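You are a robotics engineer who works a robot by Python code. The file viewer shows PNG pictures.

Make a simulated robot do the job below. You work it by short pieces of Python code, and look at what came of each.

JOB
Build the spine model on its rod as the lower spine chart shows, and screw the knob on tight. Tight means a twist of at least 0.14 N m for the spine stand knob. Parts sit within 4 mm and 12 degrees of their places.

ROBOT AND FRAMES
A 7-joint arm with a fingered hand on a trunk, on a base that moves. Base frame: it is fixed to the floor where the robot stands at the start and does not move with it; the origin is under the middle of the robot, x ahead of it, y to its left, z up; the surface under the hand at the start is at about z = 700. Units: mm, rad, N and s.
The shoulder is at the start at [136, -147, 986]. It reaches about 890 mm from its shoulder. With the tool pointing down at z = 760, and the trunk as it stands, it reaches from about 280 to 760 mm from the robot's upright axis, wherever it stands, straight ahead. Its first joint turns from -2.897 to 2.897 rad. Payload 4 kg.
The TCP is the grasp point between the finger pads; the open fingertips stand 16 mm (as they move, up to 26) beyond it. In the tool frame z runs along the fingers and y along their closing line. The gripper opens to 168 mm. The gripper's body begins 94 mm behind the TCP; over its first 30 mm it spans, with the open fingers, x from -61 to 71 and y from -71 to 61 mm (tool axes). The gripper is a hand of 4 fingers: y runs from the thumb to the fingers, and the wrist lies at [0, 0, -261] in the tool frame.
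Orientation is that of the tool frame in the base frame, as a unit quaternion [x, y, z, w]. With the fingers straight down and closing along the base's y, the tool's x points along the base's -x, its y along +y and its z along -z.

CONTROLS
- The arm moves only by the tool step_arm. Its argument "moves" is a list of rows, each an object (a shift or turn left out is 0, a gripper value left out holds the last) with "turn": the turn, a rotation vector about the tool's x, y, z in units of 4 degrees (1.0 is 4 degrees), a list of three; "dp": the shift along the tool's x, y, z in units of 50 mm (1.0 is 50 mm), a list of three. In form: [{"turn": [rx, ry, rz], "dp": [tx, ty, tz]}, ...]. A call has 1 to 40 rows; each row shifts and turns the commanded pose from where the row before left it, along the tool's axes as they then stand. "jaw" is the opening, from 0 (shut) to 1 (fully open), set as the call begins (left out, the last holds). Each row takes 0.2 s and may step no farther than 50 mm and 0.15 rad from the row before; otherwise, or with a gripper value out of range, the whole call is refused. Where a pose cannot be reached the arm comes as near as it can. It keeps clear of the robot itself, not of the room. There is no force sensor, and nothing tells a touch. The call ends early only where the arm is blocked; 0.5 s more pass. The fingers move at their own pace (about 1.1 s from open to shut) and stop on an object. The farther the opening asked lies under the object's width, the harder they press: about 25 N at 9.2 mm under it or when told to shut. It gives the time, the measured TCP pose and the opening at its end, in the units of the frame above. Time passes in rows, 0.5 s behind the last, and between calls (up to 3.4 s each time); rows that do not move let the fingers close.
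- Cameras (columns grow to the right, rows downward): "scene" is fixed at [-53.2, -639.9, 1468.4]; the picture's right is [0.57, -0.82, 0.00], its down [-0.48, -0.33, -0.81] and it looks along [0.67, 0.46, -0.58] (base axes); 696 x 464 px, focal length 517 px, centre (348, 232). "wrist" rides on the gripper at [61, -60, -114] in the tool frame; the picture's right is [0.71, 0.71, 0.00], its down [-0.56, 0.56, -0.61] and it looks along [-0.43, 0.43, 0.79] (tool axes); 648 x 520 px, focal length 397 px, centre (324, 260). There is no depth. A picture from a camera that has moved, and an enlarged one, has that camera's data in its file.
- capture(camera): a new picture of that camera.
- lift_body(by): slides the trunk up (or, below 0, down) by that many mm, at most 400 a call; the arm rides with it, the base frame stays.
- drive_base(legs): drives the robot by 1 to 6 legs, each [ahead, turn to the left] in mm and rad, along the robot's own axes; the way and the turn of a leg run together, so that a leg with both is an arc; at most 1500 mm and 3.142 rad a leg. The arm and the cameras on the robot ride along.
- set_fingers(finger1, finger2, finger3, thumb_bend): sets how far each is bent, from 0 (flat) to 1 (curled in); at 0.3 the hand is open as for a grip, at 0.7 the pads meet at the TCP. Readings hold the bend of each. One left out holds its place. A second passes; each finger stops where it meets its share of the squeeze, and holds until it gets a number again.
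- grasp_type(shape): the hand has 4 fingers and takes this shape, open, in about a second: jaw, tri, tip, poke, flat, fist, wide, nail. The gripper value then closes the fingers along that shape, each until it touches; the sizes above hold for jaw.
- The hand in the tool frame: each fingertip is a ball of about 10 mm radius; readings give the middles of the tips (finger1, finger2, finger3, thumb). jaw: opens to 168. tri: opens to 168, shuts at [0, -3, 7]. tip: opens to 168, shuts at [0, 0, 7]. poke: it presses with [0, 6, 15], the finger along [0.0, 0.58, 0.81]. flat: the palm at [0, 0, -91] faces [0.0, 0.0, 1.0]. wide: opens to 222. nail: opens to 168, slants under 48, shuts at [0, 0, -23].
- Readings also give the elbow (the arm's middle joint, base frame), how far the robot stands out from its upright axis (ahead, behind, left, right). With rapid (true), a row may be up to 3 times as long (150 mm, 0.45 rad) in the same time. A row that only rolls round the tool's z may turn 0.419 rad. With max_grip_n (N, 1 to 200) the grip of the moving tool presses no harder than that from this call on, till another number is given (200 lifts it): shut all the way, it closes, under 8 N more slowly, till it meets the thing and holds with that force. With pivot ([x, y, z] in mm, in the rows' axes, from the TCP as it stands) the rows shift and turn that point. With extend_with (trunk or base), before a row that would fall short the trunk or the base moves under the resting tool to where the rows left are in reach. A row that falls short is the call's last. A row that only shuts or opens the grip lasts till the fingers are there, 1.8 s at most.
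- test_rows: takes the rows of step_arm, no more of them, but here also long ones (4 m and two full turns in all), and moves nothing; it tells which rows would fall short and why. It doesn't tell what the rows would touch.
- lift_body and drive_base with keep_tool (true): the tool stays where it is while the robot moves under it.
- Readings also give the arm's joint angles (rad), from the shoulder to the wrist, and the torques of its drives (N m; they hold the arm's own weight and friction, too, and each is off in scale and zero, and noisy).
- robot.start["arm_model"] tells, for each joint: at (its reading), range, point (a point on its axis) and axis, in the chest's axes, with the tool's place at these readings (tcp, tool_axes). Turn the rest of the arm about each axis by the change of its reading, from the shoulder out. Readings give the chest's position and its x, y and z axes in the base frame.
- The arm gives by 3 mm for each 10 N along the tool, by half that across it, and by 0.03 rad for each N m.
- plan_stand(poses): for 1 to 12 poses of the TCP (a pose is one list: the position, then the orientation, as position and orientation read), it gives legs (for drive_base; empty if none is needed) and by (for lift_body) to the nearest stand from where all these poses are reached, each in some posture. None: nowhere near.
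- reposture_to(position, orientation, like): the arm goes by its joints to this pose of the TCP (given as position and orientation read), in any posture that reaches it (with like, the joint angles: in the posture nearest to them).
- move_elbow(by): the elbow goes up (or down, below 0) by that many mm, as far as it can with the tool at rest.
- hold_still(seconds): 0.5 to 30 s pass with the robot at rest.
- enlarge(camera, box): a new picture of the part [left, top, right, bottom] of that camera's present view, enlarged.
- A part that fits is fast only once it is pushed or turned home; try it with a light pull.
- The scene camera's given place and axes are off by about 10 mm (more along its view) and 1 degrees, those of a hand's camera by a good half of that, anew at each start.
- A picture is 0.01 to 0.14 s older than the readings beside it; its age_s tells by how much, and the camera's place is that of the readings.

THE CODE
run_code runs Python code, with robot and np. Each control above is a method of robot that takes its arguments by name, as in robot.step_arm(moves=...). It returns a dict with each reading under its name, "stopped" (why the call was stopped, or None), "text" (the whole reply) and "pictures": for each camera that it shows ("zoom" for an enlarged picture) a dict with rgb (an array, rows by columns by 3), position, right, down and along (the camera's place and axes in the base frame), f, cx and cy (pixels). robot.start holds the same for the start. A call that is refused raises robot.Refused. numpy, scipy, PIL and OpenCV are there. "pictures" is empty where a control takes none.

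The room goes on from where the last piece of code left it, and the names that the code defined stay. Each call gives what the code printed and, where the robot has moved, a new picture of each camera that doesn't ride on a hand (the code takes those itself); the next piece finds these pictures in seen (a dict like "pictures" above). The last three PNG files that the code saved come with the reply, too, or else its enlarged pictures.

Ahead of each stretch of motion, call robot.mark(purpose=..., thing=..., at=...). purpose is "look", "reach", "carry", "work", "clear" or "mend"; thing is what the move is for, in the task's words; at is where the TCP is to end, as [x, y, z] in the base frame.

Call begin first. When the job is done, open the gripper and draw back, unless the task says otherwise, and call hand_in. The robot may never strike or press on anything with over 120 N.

Request:
begin()

```text
The code runs in /workdir/runs/start0.
time: 0.0
position: [366.1, -90.0, 1103.6]
orientation: [0.0, 1.0, 0.0, 0.0]
grip_width: 168.1
shape: jaw
bend: [0.3, 0.3, 0.3, 0.3]
fingertips: [[92.7, 0.3, 7.3], [0.2, 93.1, 8.2], [-93.1, 0.6, 7.1], [-0.2, -93.2, 6.8]]
joint angles: [1.093, -1.171, -0.291, 1.861, -0.546, 1.573, -0.946]
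joint torques: [-0.07, 0.39, -4.6, -6.13, 0.01, 0.02, 0.0]
elbow: [96.1, -150.0, 1326.3]
trunk travel left (down, up): [-550.0, 40.0]
robot x, y, heading: [0.0, -0.4, 0.003]
stands out: [472.0, 255.0, 267.0, 267.0]
chest position: [-0.1, -0.3, 1065.7]
chest axes: [[1.0, 0.0, 0.0], [0.0, 1.0, 0.0], [0.0, 0.0, 1.0]]
at 0 s; pictures: scene
```

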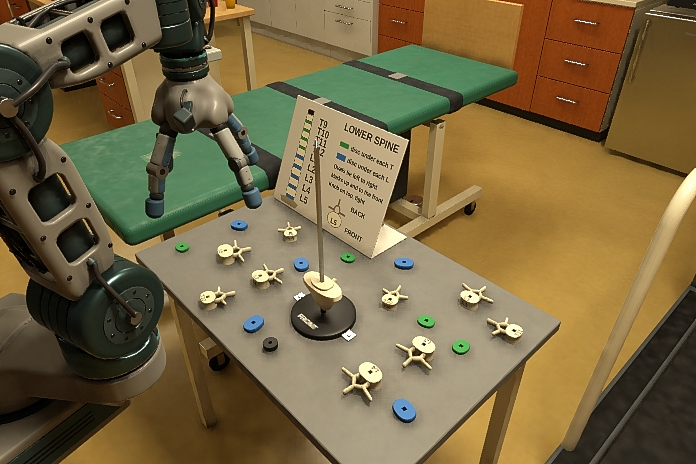

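```python
from PIL import Image
import json
print(robot.start.keys())
print({k:v for k,v in robot.start.items() if k not in('pictures','text')})
p=robot.start['pictures']['scene']
print({k:v for k,v in p.items() if k!='rgb'})
def enl(cam,box,name):
    r=robot.enlarge(camera=cam,box=box)
    z=r['pictures']['zoom']
    Image.fromarray(z['rgb']).save(name)
    return z
z=enl('scene',[270,85,420,265],'chart.png')
print({k:v for k,v in z.items() if k!='rgb'},z['rgb'].shape)
r=robot.capture(camera='wrist')
Image.fromarray(r['pictures']['wrist']['rgb']).save('w.png')
print({k:v for k,v in r['pictures']['wrist'].items() if k!='rgb'})
z=enl('scene',[270,240,380,350],'stand.png')
```

```text
dict_keys(['stopped', 'text', 'time', 'position', 'orientation', 'grip_width', 'shape', 'bend', 'fingertips', 'joint angles', 'joint torques', 'elbow', 'trunk travel left (down, up)', 'robot x, y, heading', 'stands out', 'chest position', 'chest axes', 'pictures', 'arm_model'])
{'stopped': None, 'time': 0.0, 'position': [366.1, -90.0, 1103.6], 'orientation': [0.0, 1.0, 0.0, 0.0], 'grip_width': 168.1, 'shape': 'jaw', 'bend': [0.3, 0.3, 0.3, 0.3], 'fingertips': [[92.7, 0.3, 7.3], [0.2, 93.1, 8.2], [-93.1, 0.6, 7.1], [-0.2, -93.2, 6.8]], 'joint angles': [1.093, -1.171, -0.291, 1.861, -0.546, 1.573, -0.946], 'joint torques': [-0.07, 0.39, -4.6, -6.13, 0.01, 0.02, 0.0], 'elbow': [96.1, -150.0, 1326.3], 'trunk travel left (down, up)': [-550.0, 40.0], 'robot x, y, heading': [0.0, -0.4, 0.003], 'stands out': [472.0, 255.0, 267.0, 267.0], 'chest position': [-0.1, -0.3, 1065.7], 'chest axes': [[1.0, 0.0, 0.0], [0.0, 1.0, 0.0], [0.0, 0.0, 1.0]], 'arm_model': {'at': [1.09258, -1.17059, -0.29164, 1.86087, -0.54664, 1.57219, -0.94597], 'range': [[-2.86234, 2.86234], [-2.35619, 2.35619], [-1.46608, 2.05949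], [0.03491, 2.56563], [-1.46608, 1.46608], [-2.00713, 2.00713], [-3.00197, 3.00197]], 'point': [[60.0, 0.0, -159.7], [136.4, -147.4, -79.7], [136.4, -147.3, 0.1], [95.6, -150.5, 261.6], [306.4, -134.0, 297.9], [367.1, -90.2, 298.0], [367.2, -90.3, 228.0]], 'axis': [[0.0, 0.0, -1.0], [0.0, 0.0, -1.0], [-0.078, 0.997, 0.0], [-0.078, 0.997, 0.0], [0.0015, 0.0001, -1.0], [-0.5849, 0.8111, -0.0008], [0.0003, -0.0007, -1.0]], 'slides': [False, False, False, False, False, False, False], 'tcp': [367.2, -90.4, 37.2], 'tool_axes': [[-1.0, 0.0, -0.0003], [0.0, 1.0, -0.0007], [0.0003, -0.0007, -1.0]]}}
{'position': array([ -53.2, -639.9, 1468.4]), 'right': array([ 0.569 , -0.8223,  0.    ]), 'down': array([-0.4767, -0.3298, -0.8148]), 'along': array([ 0.6701,  0.4636, -0.5797]), 'f': 516.9, 'cx': 348.0, 'cy': 232.0, 'age_s': 0.042}
{'position': array([ -53.2, -639.9, 1468.4]), 'right': array([ 0.569 , -0.8223,  0.    ]), 'down': array([-0.4767, -0.3298, -0.8148]), 'along': array([ 0.6701,  0.4636, -0.5797]), 'f': 1332.4, 'cx': 355.7, 'cy': 378.9, 'age_s': 0.042} (464, 696, 3)
{'position': array([ 305.9, -151.7, 1216.3]), 'right': array([-7.081e-01,  7.061e-01, -4.000e-04]), 'down': array([0.5571, 0.559 , 0.6141]), 'along': array([ 0.4339,  0.4346, -0.7892]), 'f': 397.0, 'cx': 324.0, 'cy': 260.0, 'age_s': 0.053}
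at 0 s; pictures: chart.png, w.png, stand.png
```

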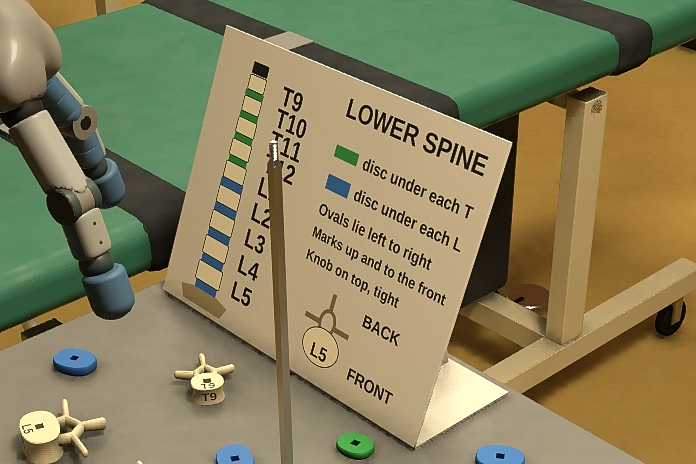

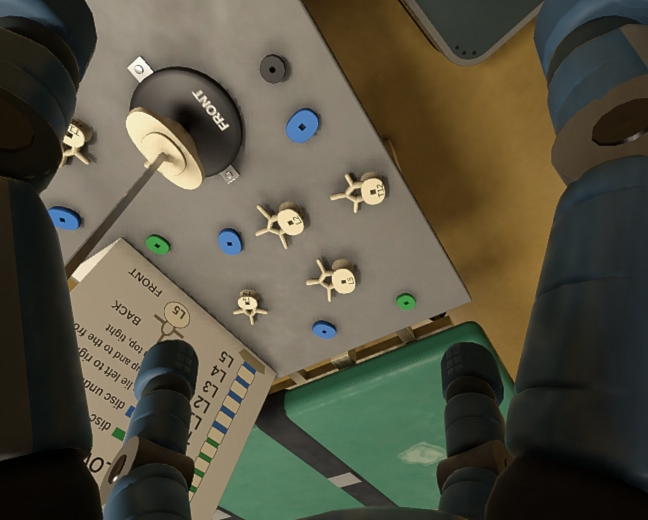

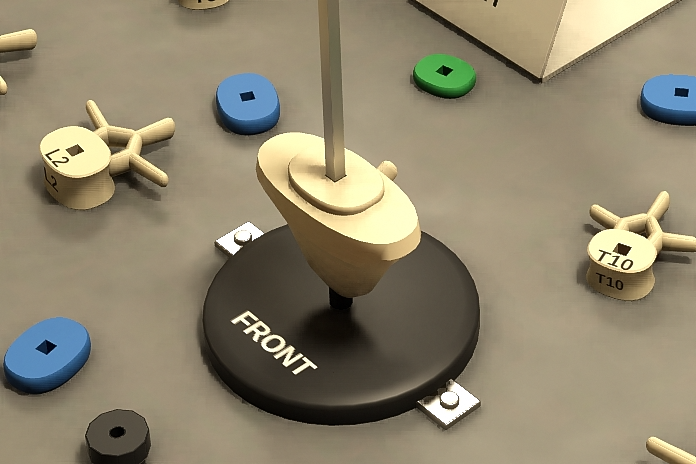

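```python
z1=enl('scene',[165,205,285,285],'a.png')
z2=enl('scene',[185,250,305,360],'b.png')
z3=enl('scene',[320,315,480,430],'c.png')
```

```text
at 0 s; pictures: a.png, b.png, c.png
```

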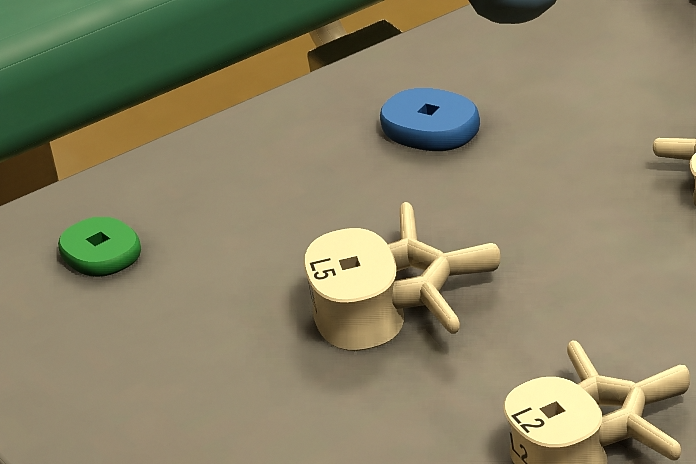

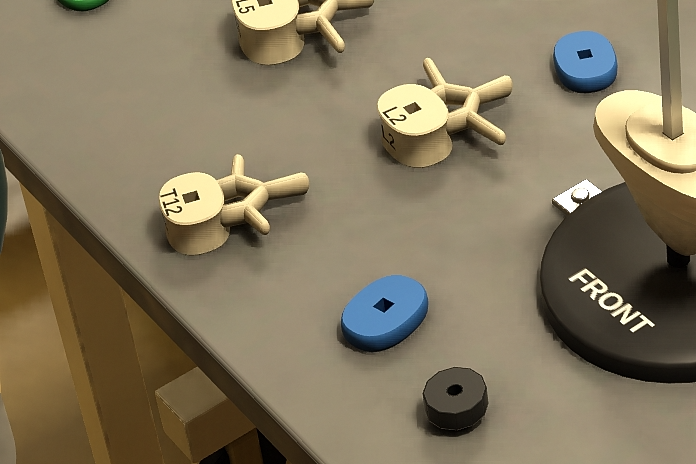

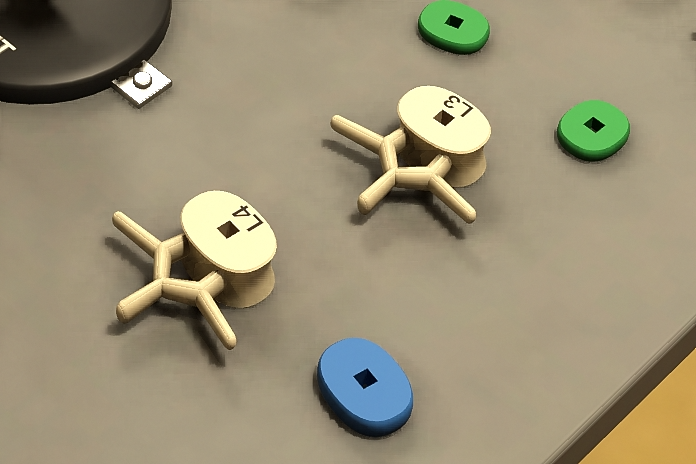

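```python
z4=enl('scene',[370,250,530,360],'a.png')
z5=enl('scene',[290,125,350,175],'b.png')
z6=enl('scene',[275,95,345,215],'c.png')
```

```text
at 0 s; pictures: a.png, b.png, c.png
```

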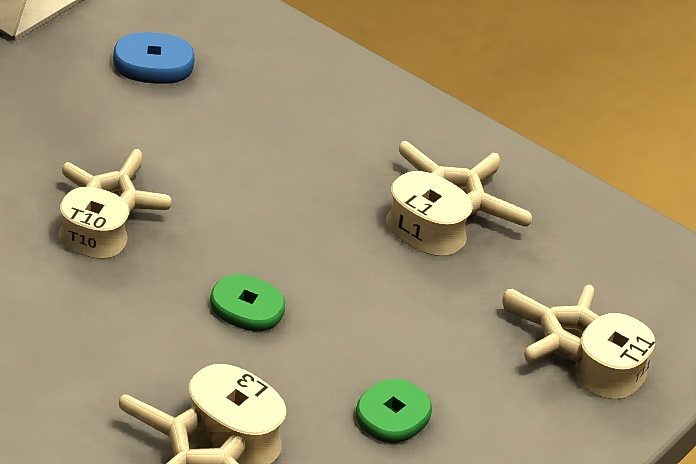

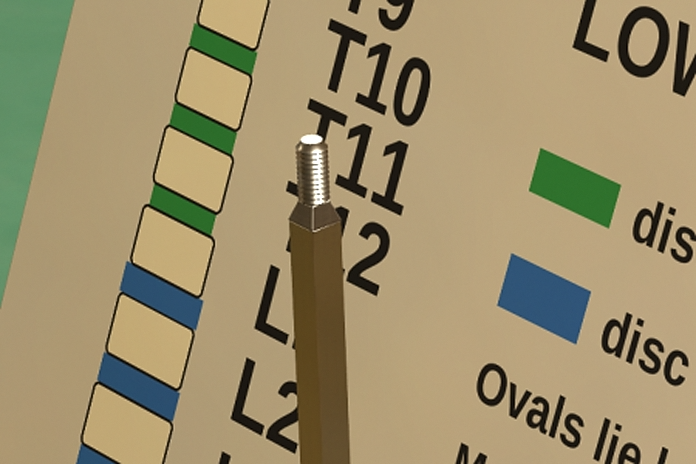

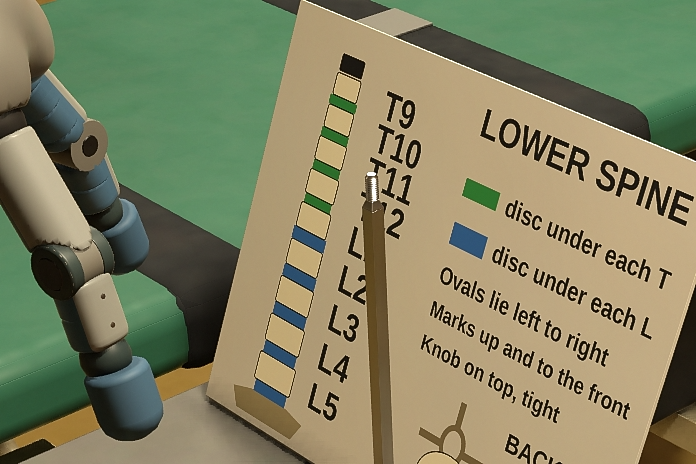

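```python
import cv2, pickle
from scipy.spatial.transform import Rotation as Rot
from scipy.optimize import least_squares
np.set_printoptions(precision=2,suppress=True,linewidth=160)
def ray(c,u,v):
    d=c['along']+c['right']*(u-c['cx'])/c['f']+c['down']*(v-c['cy'])/c['f']
    return np.array(c['position'],float),d/np.linalg.norm(d)
def onz(c,u,v,z):
    o,d=ray(c,u,v); return o+d*(z-o[2])/d[2]
def proj(c,P):
    q=np.asarray(P,float)-c['position']
    return np.stack([c['cx']+c['f']*(q@c['right'])/(q@c['along']),c['cy']+c['f']*(q@c['down'])/(q@c['along'])],-1)
def tri(rs):
    A=np.zeros((3,3));b=np.zeros(3)
    for o,d in rs:
        M=np.eye(3)-np.outer(d,d);A+=M;b+=M@o
    P=np.linalg.solve(A,b)
    return P,[np.linalg.norm(np.cross(P-o,d)) for o,d in rs]
S0=robot.start['pictures']['scene']
W0=robot.capture(camera='wrist')['pictures']['wrist']
sc={'g1':(182,246),'b1':(239,225),'L5':(225,250),'L2':(260,274),'T12':(207,296),'b2':(253,323),'knob':(269,342),'b3':(301,263),'T9':(290,232),'g2':(348,257),'b4':(404,262),'T10':(391,299),'L1':(470,296),'T11':(513,330),'g3':(426,320),'g4':(461,346),'L3':(423,344),'L4':(369,372),'b5':(404,409),'rodbase':(323,282)}
wc={'g1':(406,301),'b1':(324,330),'L5':(342,281),'L2':(290,222),'T12':(373,191),'b2':(302,126),'knob':(273,69),'b3':(230,242),'T9':(247,303),'g2':(157,245),'b4':(64,219),'rodbase':(163,156)}
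for k in sc:
    s=f"{k:8s} {onz(S0,*sc[k],712)}"
    if k in wc:
        P,e=tri([ray(S0,*sc[k]),ray(W0,*wc[k])]); s+=f" tri {P} {np.round(e,1)}"
    print(s)
for uv in [(135,255),(558,322),(275,196)]: print(onz(S0,*uv,700))
print(robot.start['text'])
zw1=enl('wrist',[220,160,420,345],'a.png')
zw2=enl('wrist',[110,40,330,200],'b.png')
print(zw1['rgb'].shape)
```

```text
g1       [543.17 263.54 712.  ] tri [567.87 315.8  675.52] [8.7 8.7]
b1       [687.11 213.33 712.  ] tri [767.75 308.77 627.65] [1.7 1.7]
L5       [591.28 165.9  712.  ] tri [610.15 194.04 686.83] [2.9 2.9]
L2       [572.73  35.57 712.  ] tri [572.49  39.06 708.93] [2.7 2.7]
T12      [453.45  79.26 712.  ] tri [450.79  84.53 710.38] [5.2 5.2]
b2       [450.55 -57.63 712.  ] tri [456.66 -45.91 698.63] [3.1 3.1]
knob     [ 430.61 -118.53  712.  ] tri [ 427.29 -118.33  713.36] [2.6 2.6]
b3       [656.52 -15.84 712.  ] tri [680.06   5.22 686.46] [0.3 0.3]
T9       [737.85  85.4  712.  ] tri [768.34 111.74 684.91] [1.6 1.6]
g2       [737.33 -92.98 712.  ] tri [764.5  -75.8  688.95] [2.2 2.2]
b4       [ 796.2  -211.18  712.  ] tri [ 813.54 -203.28  698.83] [1.7 1.7]
T10      [ 670.45 -250.9   712.  ]
L1       [ 775.21 -385.74  712.  ]
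T11      [ 731.2  -497.12  712.  ]
g3       [ 657.28 -341.55  712.  ]
g4       [ 633.43 -429.63  712.  ]
L3       [ 596.3  -367.02  712.  ]
L4       [ 479.9  -317.76  712.  ]
b5       [ 447.58 -409.48  712.  ]
rodbase  [631.93 -98.35 712.  ] tri [ 566.37 -150.7   785.12] [0.5 0.5]
[463.79 342.84 700.  ]
[ 818.17 -563.12  700.  ]
[862.12 245.68 700.  ]
time: 0.0
position: [366.1, -90.0, 1103.6]
orientation: [0.0, 1.0, 0.0, 0.0]
grip_width: 168.1
shape: jaw
bend: [0.3, 0.3, 0.3, 0.3]
fingertips: [[92.7, 0.3, 7.3], [0.2, 93.1, 8.2], [-93.1, 0.6, 7.1], [-0.2, -93.2, 6.8]]
joint angles: [1.093, -1.171, -0.291, 1.861, -0.546, 1.573, -0.946]
joint torques: [-0.07, 0.39, -4.6, -6.13, 0.01, 0.02, 0.0]
elbow: [96.1, -150.0, 1326.3]
trunk travel left (down, up): [-550.0, 40.0]
robot x, y, heading: [0.0, -0.4, 0.003]
stands out: [472.0, 255.0, 267.0, 267.0]
chest position: [-0.1, -0.3, 1065.7]
chest axes: [[1.0, 0.0, 0.0], [0.0, 1.0, 0.0], [0.0, 0.0, 1.0]]
(520, 648, 3)
at 0 s; pictures: a.png, b.png
```

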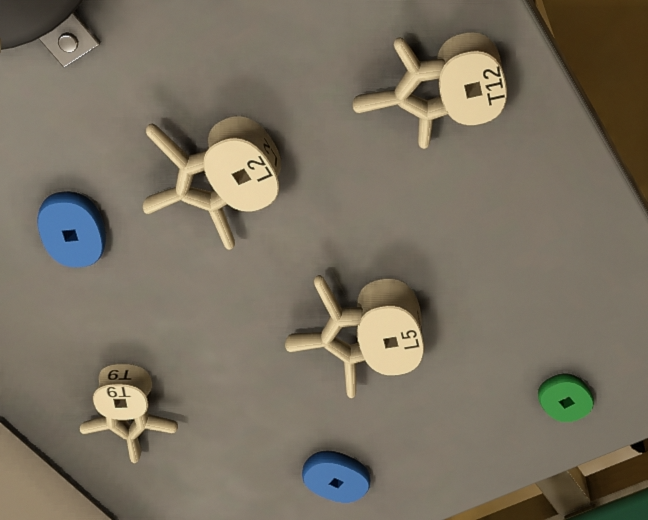

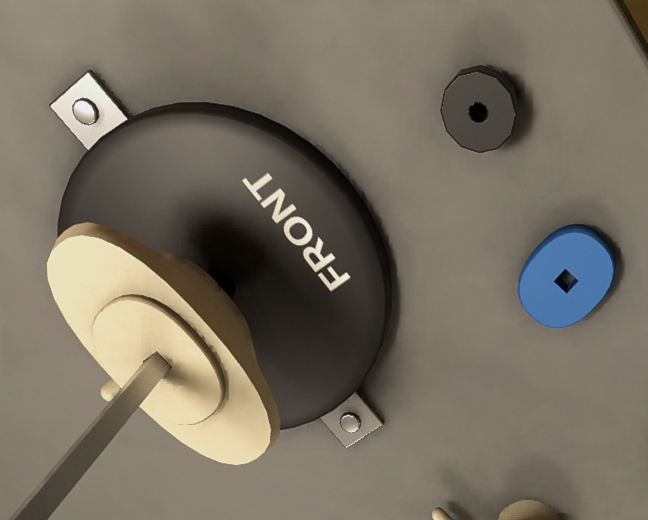

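```python
for uv in [(135,255),(200,321),(280,400),(346,463),(558,322),(420,463),(480,275),(275,196),(200,226)]: print(uv,onz(S0,*uv,700))
for uv in [(300,0),(380,140),(470,300),(277,377),(370,340)]: print('w',uv,onz(W0,*uv,700))
o,d=ray(S0,317,139.6)
t=(np.array([566,-150])-o[:2])@d[:2]/(d[:2]@d[:2]); print('rodtop',o+t*d)
z=enl('scene',[125,110,285,225],'a.png')
z=enl('scene',[0,230,260,464],'b.png')
z=enl('wrist',[400,320,540,470],'c.png')
def quat_yaw(yaw):
    R=Rot.from_euler('z',yaw)*Rot.from_quat([0,1,0,0]); return R.as_quat()
poses=[list(onz(S0,*sc[k],712))+list(quat_yaw(0)) for k in ['g1','b1','T9','b4','L1','T11','b5','knob','b2']]+[[566,-150,1130]+list(quat_yaw(0))]
print(robot.plan_stand(poses=[[float(x) for x in p] for p in poses]))
```

```text
(135, 255) [463.79 342.84 700.  ]
(200, 321) [400.49  45.54 700.  ]
(280, 400) [ 347.42 -217.19  700.  ]
(346, 463) [ 317.12 -379.87  700.  ]
(558, 322) [ 818.17 -563.12  700.  ]
(420, 463) [ 383.44 -475.71  700.  ]
(480, 275) [ 867.42 -371.49  700.  ]
(275, 196) [862.12 245.68 700.  ]
(200, 226) [637.68 307.22 700.  ]
w (300, 0) [ 354.38 -140.51  700.  ]
w (380, 140) [393.62  41.73 700.  ]
w (470, 300) [468.87 381.01 700.  ]
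w (277, 377) [884.8  286.14 700.  ]
w (370, 340) [665.97 336.33 700.  ]
rodtop [ 565.47 -149.33 1096.06]
{'stopped': None, 'text': 'legs: [[150.0, 0.0], [0.0, -0.262]]\nby: 0.0', 'legs': [[150.0, 0.0], [0.0, -0.262]], 'by': 0.0, 'pictures': {}}
at 0 s; pictures: scene, a.png, b.png, c.png
```

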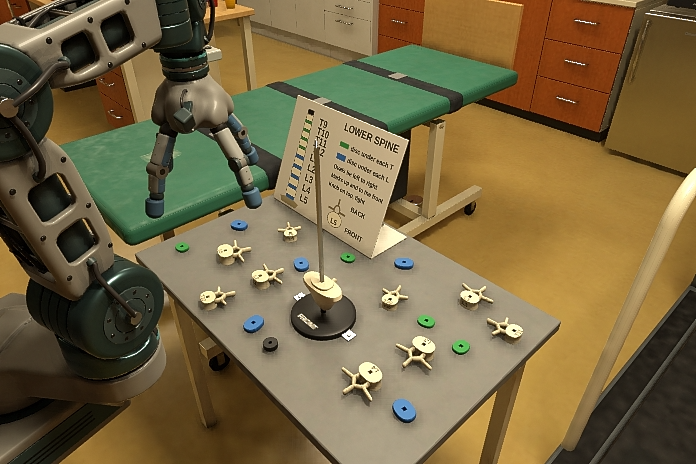

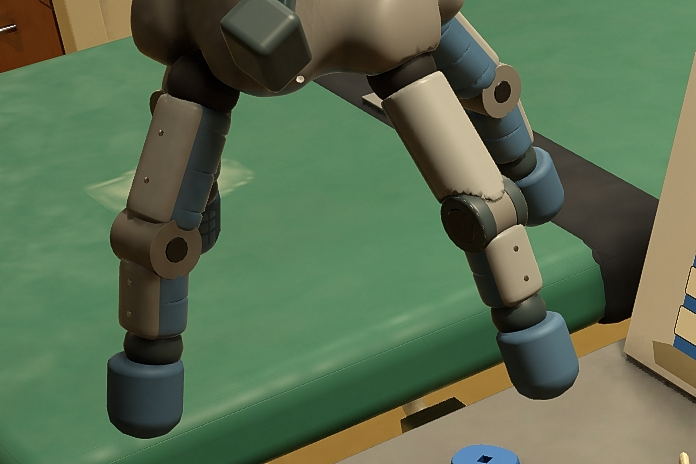

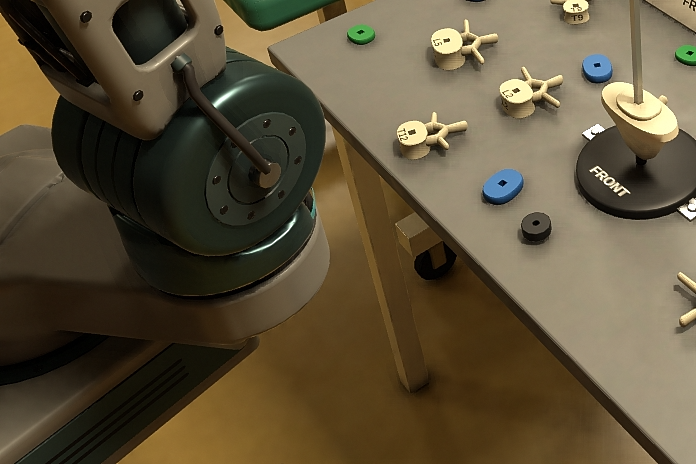

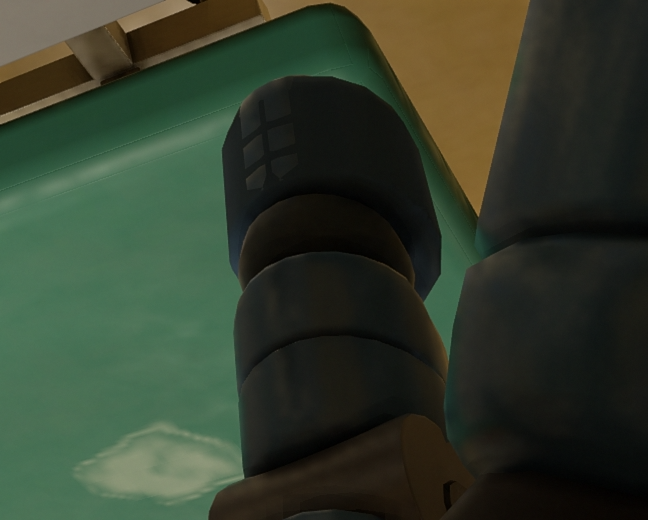

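```python
AM=robot.start['arm_model']
q0=np.array(AM['at']);PT=np.array(AM['point']);AX=np.array(AM['axis']);AX/=np.linalg.norm(AX,axis=1)[:,None]
RNG=np.array(AM['range'])
def rotm(a,t):
    K=np.array([[0,-a[2],a[1]],[a[2],0,-a[0]],[-a[1],a[0],0]]);return np.eye(3)+np.sin(t)*K+(1-np.cos(t))*K@K
TA=np.array(AM['tool_axes']).T
def fk(q,base):
    # base=(x,y,heading,chest z)
    R=rotm([0,0,1],base[2]);p=np.array([base[0],base[1],base[3]],float)
    pts=[];axs=[];Ts=[]
    for i in range(7):
        pts.append(R@PT[i]+p);axs.append(R@AX[i])
        Ri=rotm(AX[i],q[i]-q0[i])
        p=R@(PT[i]-Ri@PT[i])+p;R=R@Ri
        Ts.append((R,p))
    return np.array(pts),np.array(axs),R@np.array(AM['tcp'])+p,R@TA,Ts
B0=(0,-0.3,0.003,1065.7)
pts,axs,tcp,Rt,_=fk(q0,B0)
im=S0['rgb'].copy()
uv=proj(S0,np.vstack([pts,tcp]))
print(uv, (pts-S0['position'])@S0['along'])
im=cv2.resize(im,None,fx=1.6,fy=1.6,interpolation=cv2.INTER_CUBIC)
for a,b in zip(uv[:-1],uv[1:]): cv2.line(im,tuple((a*1.6).astype(int)),tuple((b*1.6).astype(int)),(255,0,0),1)
for a in uv: cv2.circle(im,tuple((a*1.6).astype(int)),4,(255,255,0),-1)
Image.fromarray(im).save('a.png')
z=enl('wrist',[380,0,560,140],'b.png')
z=enl('scene',[0,330,200,464],'c.png')
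print(robot.test_rows(moves=[{'dp':[-2,0,6]}]))
for zz in [200,300,400,600,800]: print(zz,onz(W0,460,65,zz),onz(W0,402,0,zz),onz(W0,540,5,zz))
for uv_ in [(275,196),(372,258),(299,96),(403,137),(406,236)]: print(uv_,onz(S0,*uv_,700))
```

```text
[[  6.34 375.04]
 [106.43 345.9 ]
 [ 87.41 297.76]
 [-53.57  83.29]
 [144.18 -11.88]
 [163.48 -24.6 ]
 [175.33  37.89]
 [200.88 173.87]] [698.48 635.37 589.15 408.69 536.81 597.73 638.33]
{'stopped': None, 'text': 'every row is in reach\nfingertips at the last pose, as now bent (base frame): [[374.0, -91.0, 796.0], [467.0, 2.0, 796.0], [560.0, -91.0, 796.0], [467.0, -184.0, 796.0]]', 'every row is in reach': '', 'fingertips at the last pose, as now bent (base frame)': [[374.0, -91.0, 796.0], [467.0, 2.0, 796.0], [560.0, -91.0, 796.0], [467.0, -184.0, 796.0]], 'pictures': {}}
200 [229.22 222.71 200.  ] [246.13  25.07 200.  ] [ 40.47 242.95 200.  ]
300 [236.77 185.87 300.  ] [252.01   7.67 300.  ] [ 66.58 204.12 300.  ]
400 [244.31 149.03 400.  ] [257.89  -9.72 400.  ] [ 92.7  165.29 400.  ]
600 [259.4   75.35 600.  ] [269.65 -44.51 600.  ] [144.94  87.62 600.  ]
800 [274.49   1.67 800.  ] [281.42 -79.29 800.  ] [197.17   9.96 800.  ]
(275, 196) [862.12 245.68 700.  ]
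(372, 258) [ 779.4  -133.77  700.  ]
(299, 96) [1506.62  681.69  700.  ]
(403, 137) [1409.17  140.6   700.  ]
(406, 236) [ 904.35 -156.34  700.  ]
at 0 s; pictures: scene, a.png, b.png, c.png
```

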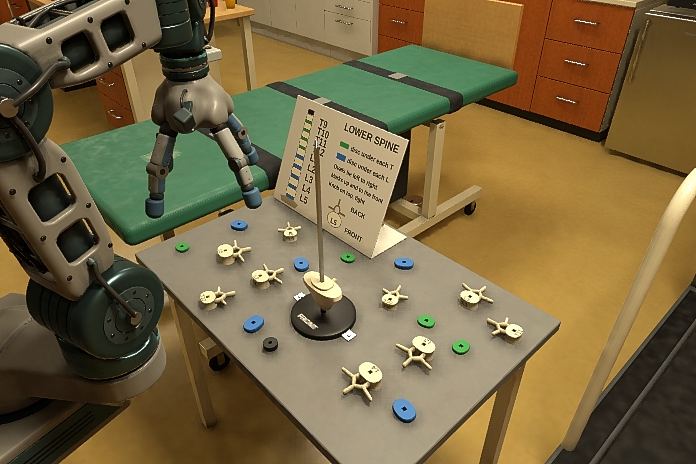

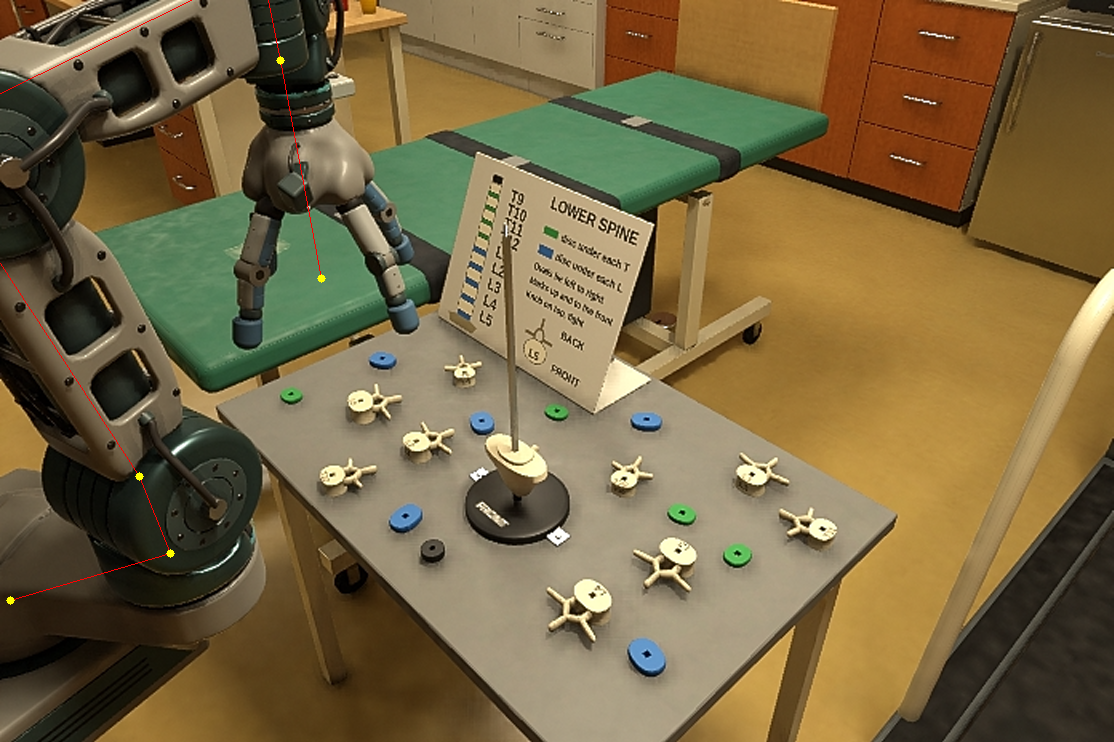

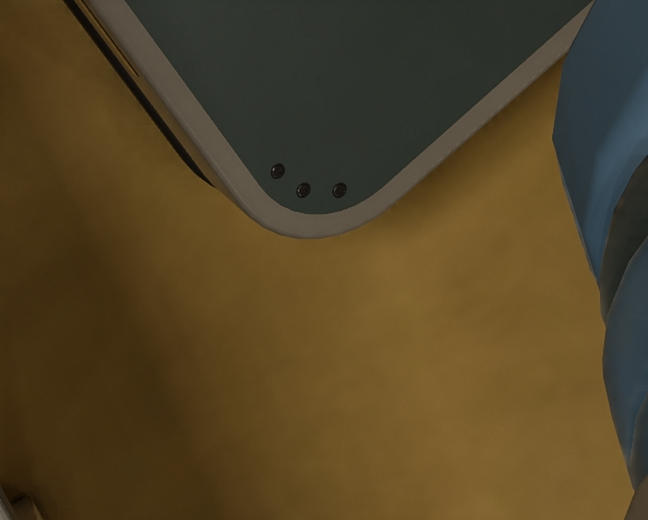

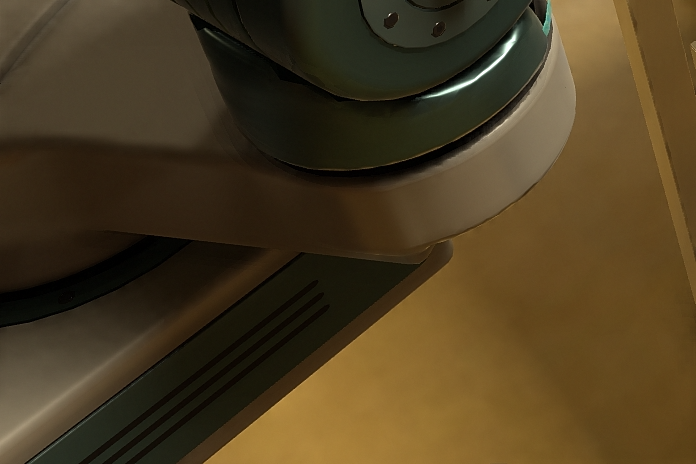

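```python
def zoom(cam,u,v,k=6):
    W,H=(696,464) if cam=='scene' else (648,520)
    w,h=W/k,H/k
    l=int(round(min(max(u-w/2,0),W-w)));t=int(round(min(max(v-h/2,0),H-h)))
    return robot.enlarge(camera=cam,box=[l,t,min(W,int(round(l+w))),min(H,int(round(t+h)))])['pictures']['zoom']
def tozoom(c,z,u,v):
    k=z['f']/c['f']; return (u-c['cx'])*k+z['cx'],(v-c['cy'])*k+z['cy']
ZS={k:zoom('scene',*sc[k]) for k in sc}
ZW={k:zoom('wrist',*wc[k]) for k in wc}
def crop(img,u,v,r):
    p=cv2.copyMakeBorder(img,r,r,r,r,cv2.BORDER_CONSTANT);u=int(round(u));v=int(round(v))
    u=min(max(u,0),img.shape[1]-1);v=min(max(v,0),img.shape[0]-1)
    return p[v:v+2*r,u:u+2*r].copy()
def sheet(ims,n,name,labels=None):
    ims=[i.copy() for i in ims]
    if labels:
        for i,l in zip(ims,labels): cv2.putText(i,l,(4,14),cv2.FONT_HERSHEY_SIMPLEX,0.5,(255,0,0),1)
    while len(ims)%n: ims.append(np.zeros_like(ims[0]))
    Image.fromarray(np.vstack([np.hstack(ims[i:i+n]) for i in range(0,len(ims),n)])).save(name)
ks=list(sc)
sheet([crop(ZS[k]['rgb'],*tozoom(S0,ZS[k],*sc[k]),130) for k in ks],5,'a.png',ks)
kw=list(wc)
sheet([crop(ZW[k]['rgb'],*tozoom(W0,ZW[k],*wc[k]),150) for k in kw],4,'b.png',kw)
print({k:v for k,v in ZS['L5'].items() if k!='rgb'})
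```

```text
{'position': array([ -53.2, -639.9, 1468.4]), 'right': array([ 0.57, -0.82,  0.  ]), 'down': array([-0.48, -0.33, -0.81]), 'along': array([ 0.67,  0.46, -0.58]), 'f': 3101.3, 'cx': 1086.0, 'cy': 127.0, 'age_s': 0.042}
at 0 s; pictures: a.png, b.png
```

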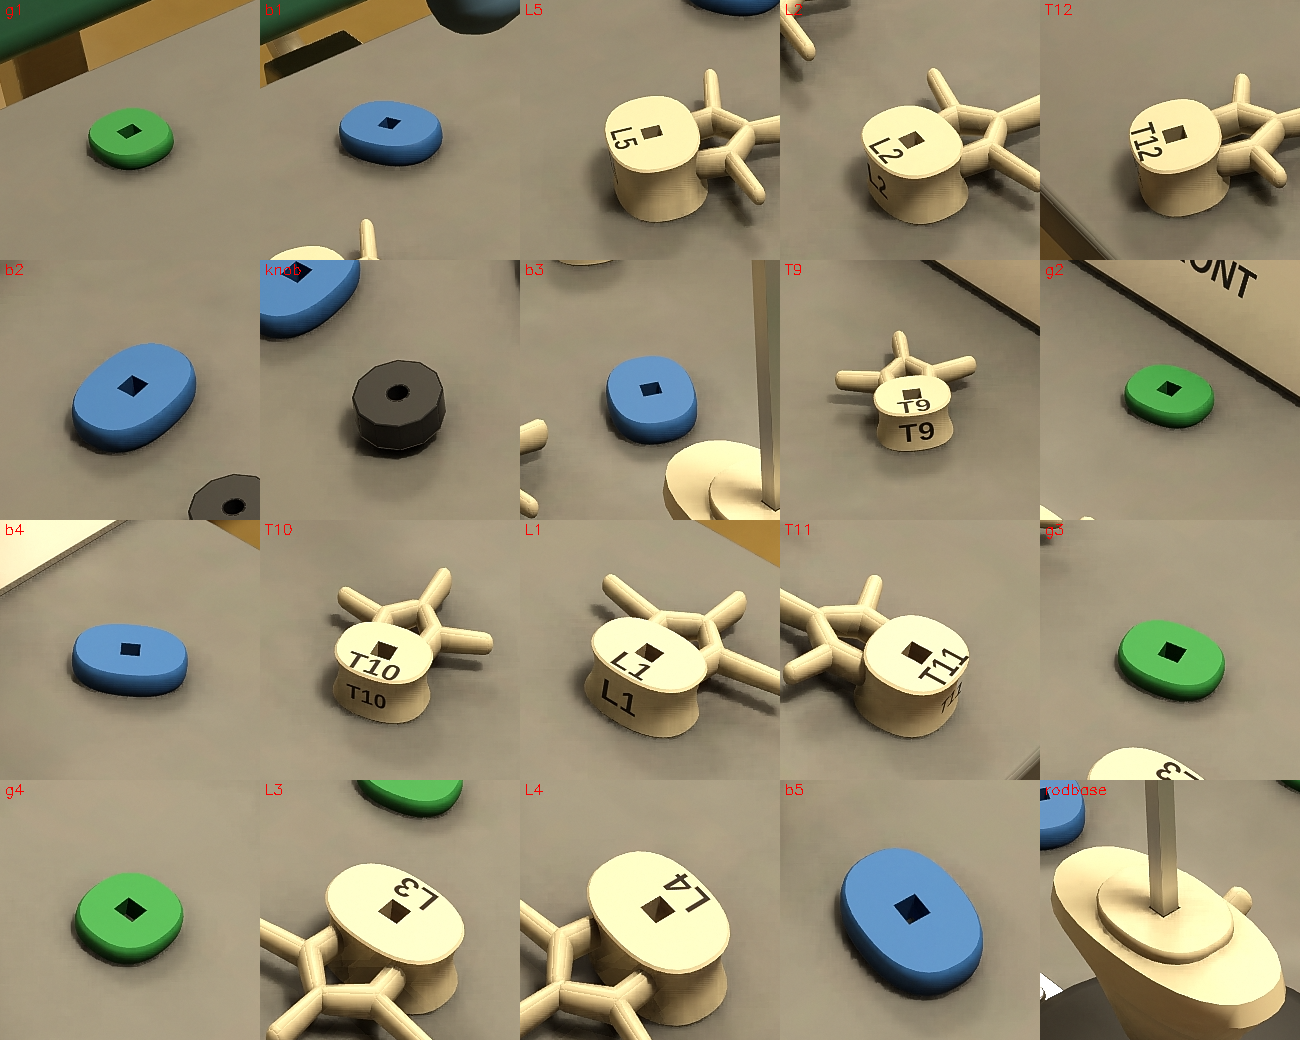

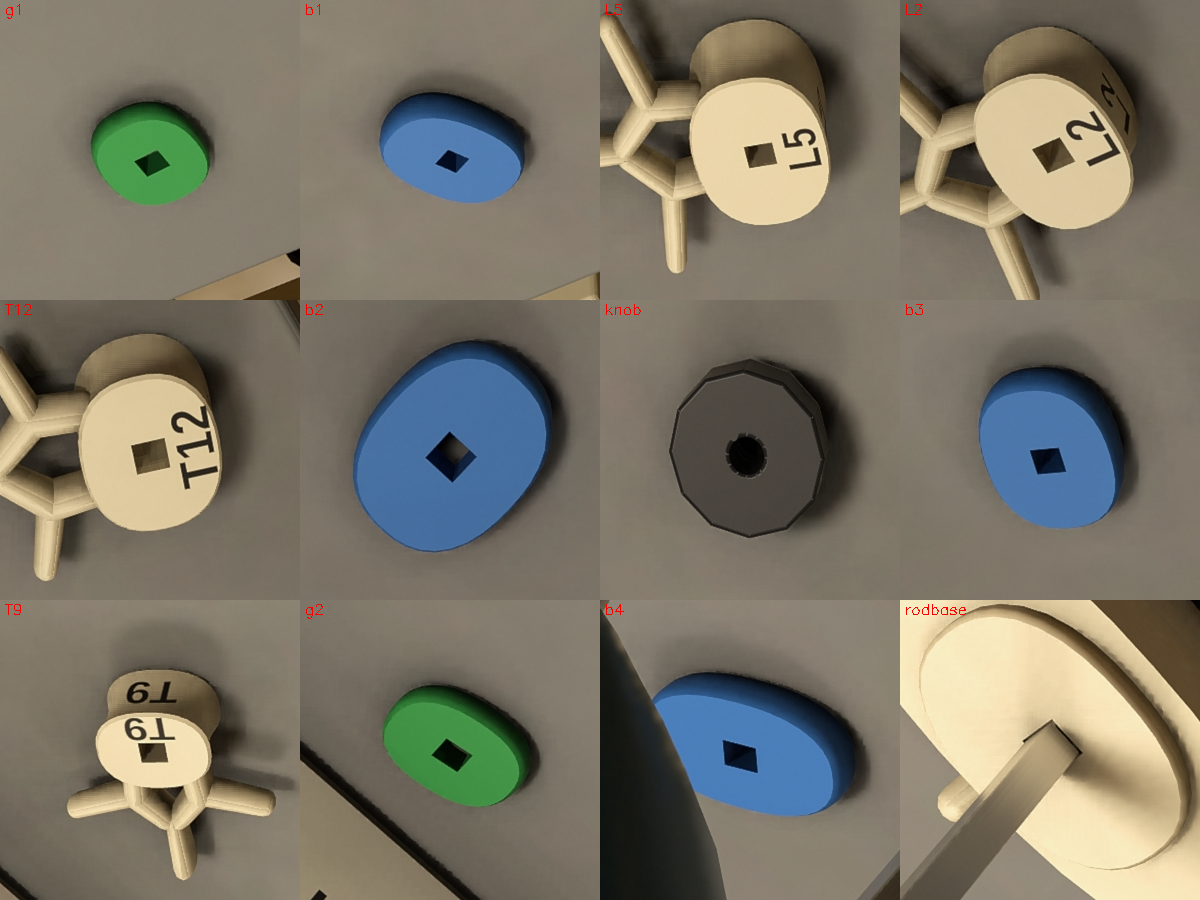

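```python
from scipy import ndimage as ndi
from scipy.optimize import minimize
def rect(c,P0,half=12,res=0.1,ex=(1,0,0),ey=(0,1,0)):
    g=np.arange(-half,half+1e-6,res);X,Y=np.meshgrid(g,g)
    P=np.asarray(P0,float)+X[...,None]*np.asarray(ex,float)+Y[...,None]*np.asarray(ey,float)
    uv=proj(c,P).astype(np.float32)-0.5
    return cv2.remap(c['rgb'],uv[...,0],uv[...,1],cv2.INTER_CUBIC,borderMode=cv2.BORDER_REPLICATE),g
def sqpts(p,n=14,f=0.75):
    t=np.linspace(-f,f,n);out=[];nr=[]
    for k in range(4):
        a=p[3]+k*np.pi/2;nn=np.array([np.cos(a),np.sin(a)]);tt=np.array([-nn[1],nn[0]])
        out.append(p[:2]+nn*p[2]/2+np.outer(t*p[2]/2,tt));nr.append(np.tile(nn,(n,1)))
    return np.vstack(out),np.vstack(nr)
def findhole(c,P0,half=13,side=7.6,ex=(1,0,0),ey=(0,1,0),search=6,fixside=False):
    res=0.1
    im,g=rect(c,P0,half,res,ex,ey)
    L=im.astype(np.float32).max(2)
    Ls=cv2.GaussianBlur(L,(0,0),2)
    best=None
    for a in np.radians(np.arange(0,90,5)):
        n=int((side/2*1.42+1.5)/res);gg=np.arange(-n,n+1)*res;X,Y=np.meshgrid(gg,gg)
        m=np.maximum(abs(X*np.cos(a)+Y*np.sin(a)),abs(-X*np.sin(a)+Y*np.cos(a)))
        o=((m>side/2+0.1)&(m<side/2+0.9)).astype(np.float32);i=((m<side/2-0.1)&(m>side/2-1.5)).astype(np.float32)
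        r=cv2.filter2D(Ls,-1,o/o.sum()-i/i.sum())
        XX,YY=np.meshgrid(g,g);r[np.hypot(XX,YY)>search]=-1e9
        j=np.unravel_index(r.argmax(),r.shape)
        if best is None or r[j]>best[0]: best=(r[j],g[j[1]],g[j[0]],a)
    p=np.array([best[1],best[2],side,best[3]])
    Ls=cv2.GaussianBlur(L,(0,0),1.0)
    for it in range(4):
        Q,N=sqpts(p);s=np.arange(-1.0,1.01,0.05)
        pp=Q[:,None,:]+N[:,None,:]*s[None,:,None]
        pr=ndi.map_coordinates(Ls,[(pp[...,1]+half)/res,(pp[...,0]+half)/res],order=1)
        gr=np.gradient(pr,axis=1);gr=np.maximum(gr,0)
        gm=gr.max(1,keepdims=True);w=np.maximum(gr-0.5*gm,0)
        off=(w*s).sum(1)/(w.sum(1)+1e-9);E=Q+N*off[:,None]
        def f(x):
            x=x.copy()
            if fixside:x[2]=side
            q,nn=sqpts(x);return ((E-q)*nn).sum(1)
        r=least_squares(f,p,loss='soft_l1',f_scale=0.1);p=r.x
        if fixside:p[2]=side
    C=np.asarray(P0,float)+p[0]*np.asarray(ex)+p[1]*np.asarray(ey)
    cor=[p[:2]+p[2]/np.sqrt(2)*np.array([np.cos(p[3]+np.pi/4+k*np.pi/2),np.sin(p[3]+np.pi/4+k*np.pi/2)]) for k in range(4)]
    v=im.copy();cv2.polylines(v,[np.round((np.array(cor)+half)/res).astype(np.int32)],True,(255,0,0),1)
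    return dict(C=C,side=p[2],yaw=np.degrees(p[3])%90,rms=np.sqrt(np.mean(r.fun**2)),vis=v[::-1],uv=proj(c,C),score=best[0])
H0={k:(711 if k[0]=='b' else 709 if k[0]=='g' else 728 if k[0]=='L' else 723) for k in sc if k not in('knob','rodbase')}
FS={};FW={}
for k in H0:
    FS[k]=findhole(ZS[k],onz(S0,sc[k][0],sc[k][1],H0[k]),half=16,search=9)
    s=f"{k:4s} {FS[k]['C']} {FS[k]['side']:.2f} {FS[k]['yaw']:.1f} {FS[k]['rms']:.2f}"
    if k in wc:
        FW[k]=findhole(ZW[k],onz(W0,wc[k][0],wc[k][1],H0[k]),half=16,search=9)
        s+=f" | {FW[k]['C']} {FW[k]['side']:.2f} {FW[k]['yaw']:.1f} {FW[k]['rms']:.2f}"
    print(s)
sheet([cv2.resize(FS[k]['vis'],(200,200)) for k in FS]+[cv2.resize(FW[k]['vis'],(200,200)) for k in FW],6,'a.png',list(FS)+list(FW))
sheet([rect(ZS[k],FS[k]['C'],half=65,res=0.5)[0][::-1] for k in FS],5,'b.png',list(FS))
```

```text
g1   [544.79 266.81 709.  ] 7.33 81.7 0.05 | [549.96 299.2  709.  ] 7.79 81.9 0.03
b1   [691.57 218.49 711.  ] 7.30 12.9 0.07 | [703.97 248.22 711.  ] 7.74 13.0 0.04
L5   [576.96 147.38 728.  ] 7.29 57.4 0.09 | [583.44 171.95 728.  ] 7.78 57.5 0.04
L2   [555.53  17.   728.  ] 7.31 71.6 0.07 | [560.48  34.64 728.  ] 7.71 71.8 0.03
T12  [445.38  65.85 723.  ] 7.34 59.9 0.07 | [444.27  83.49 723.  ] 7.83 59.6 0.02
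b2   [453.09 -56.27 711.  ] 7.42 1.3 0.03 | [451.4  -45.61 711.  ] 7.77 1.3 0.01
b3   [658.05 -14.88 711.  ] 7.40 52.2 0.07 | [665.56  -0.16 711.  ] 7.72 51.6 0.03
T9   [724.42  72.27 723.  ] 7.22 46.2 0.11 | [737.28  94.2  723.  ] 7.69 46.6 0.04
g2   [740.95 -90.01 709.  ] 7.37 0.4 0.05 | [750.94 -77.7  709.  ] 7.65 89.8 0.04
b4   [ 797.67 -210.57  711.  ] 7.43 26.7 0.08 | [ 807.56 -203.35  711.  ] 7.64 26.4 0.03
T10  [ 658.3  -254.96  723.  ] 7.36 7.6 0.06
L1   [ 756.12 -391.53  728.  ] 7.27 78.6 0.05
T11  [ 719.75 -501.47  723.  ] 7.35 82.2 0.05
g3   [ 659.52 -341.44  709.  ] 7.41 3.5 0.05
g4   [ 636.32 -428.85  709.  ] 7.44 75.9 0.02
L3   [ 582.81 -374.24  728.  ] 7.36 79.8 0.04
L4   [ 470.1  -326.39  728.  ] 7.39 70.8 0.03
b5   [ 448.76 -409.51  711.  ] 7.48 66.1 0.02
at 0 s; pictures: a.png, b.png
```

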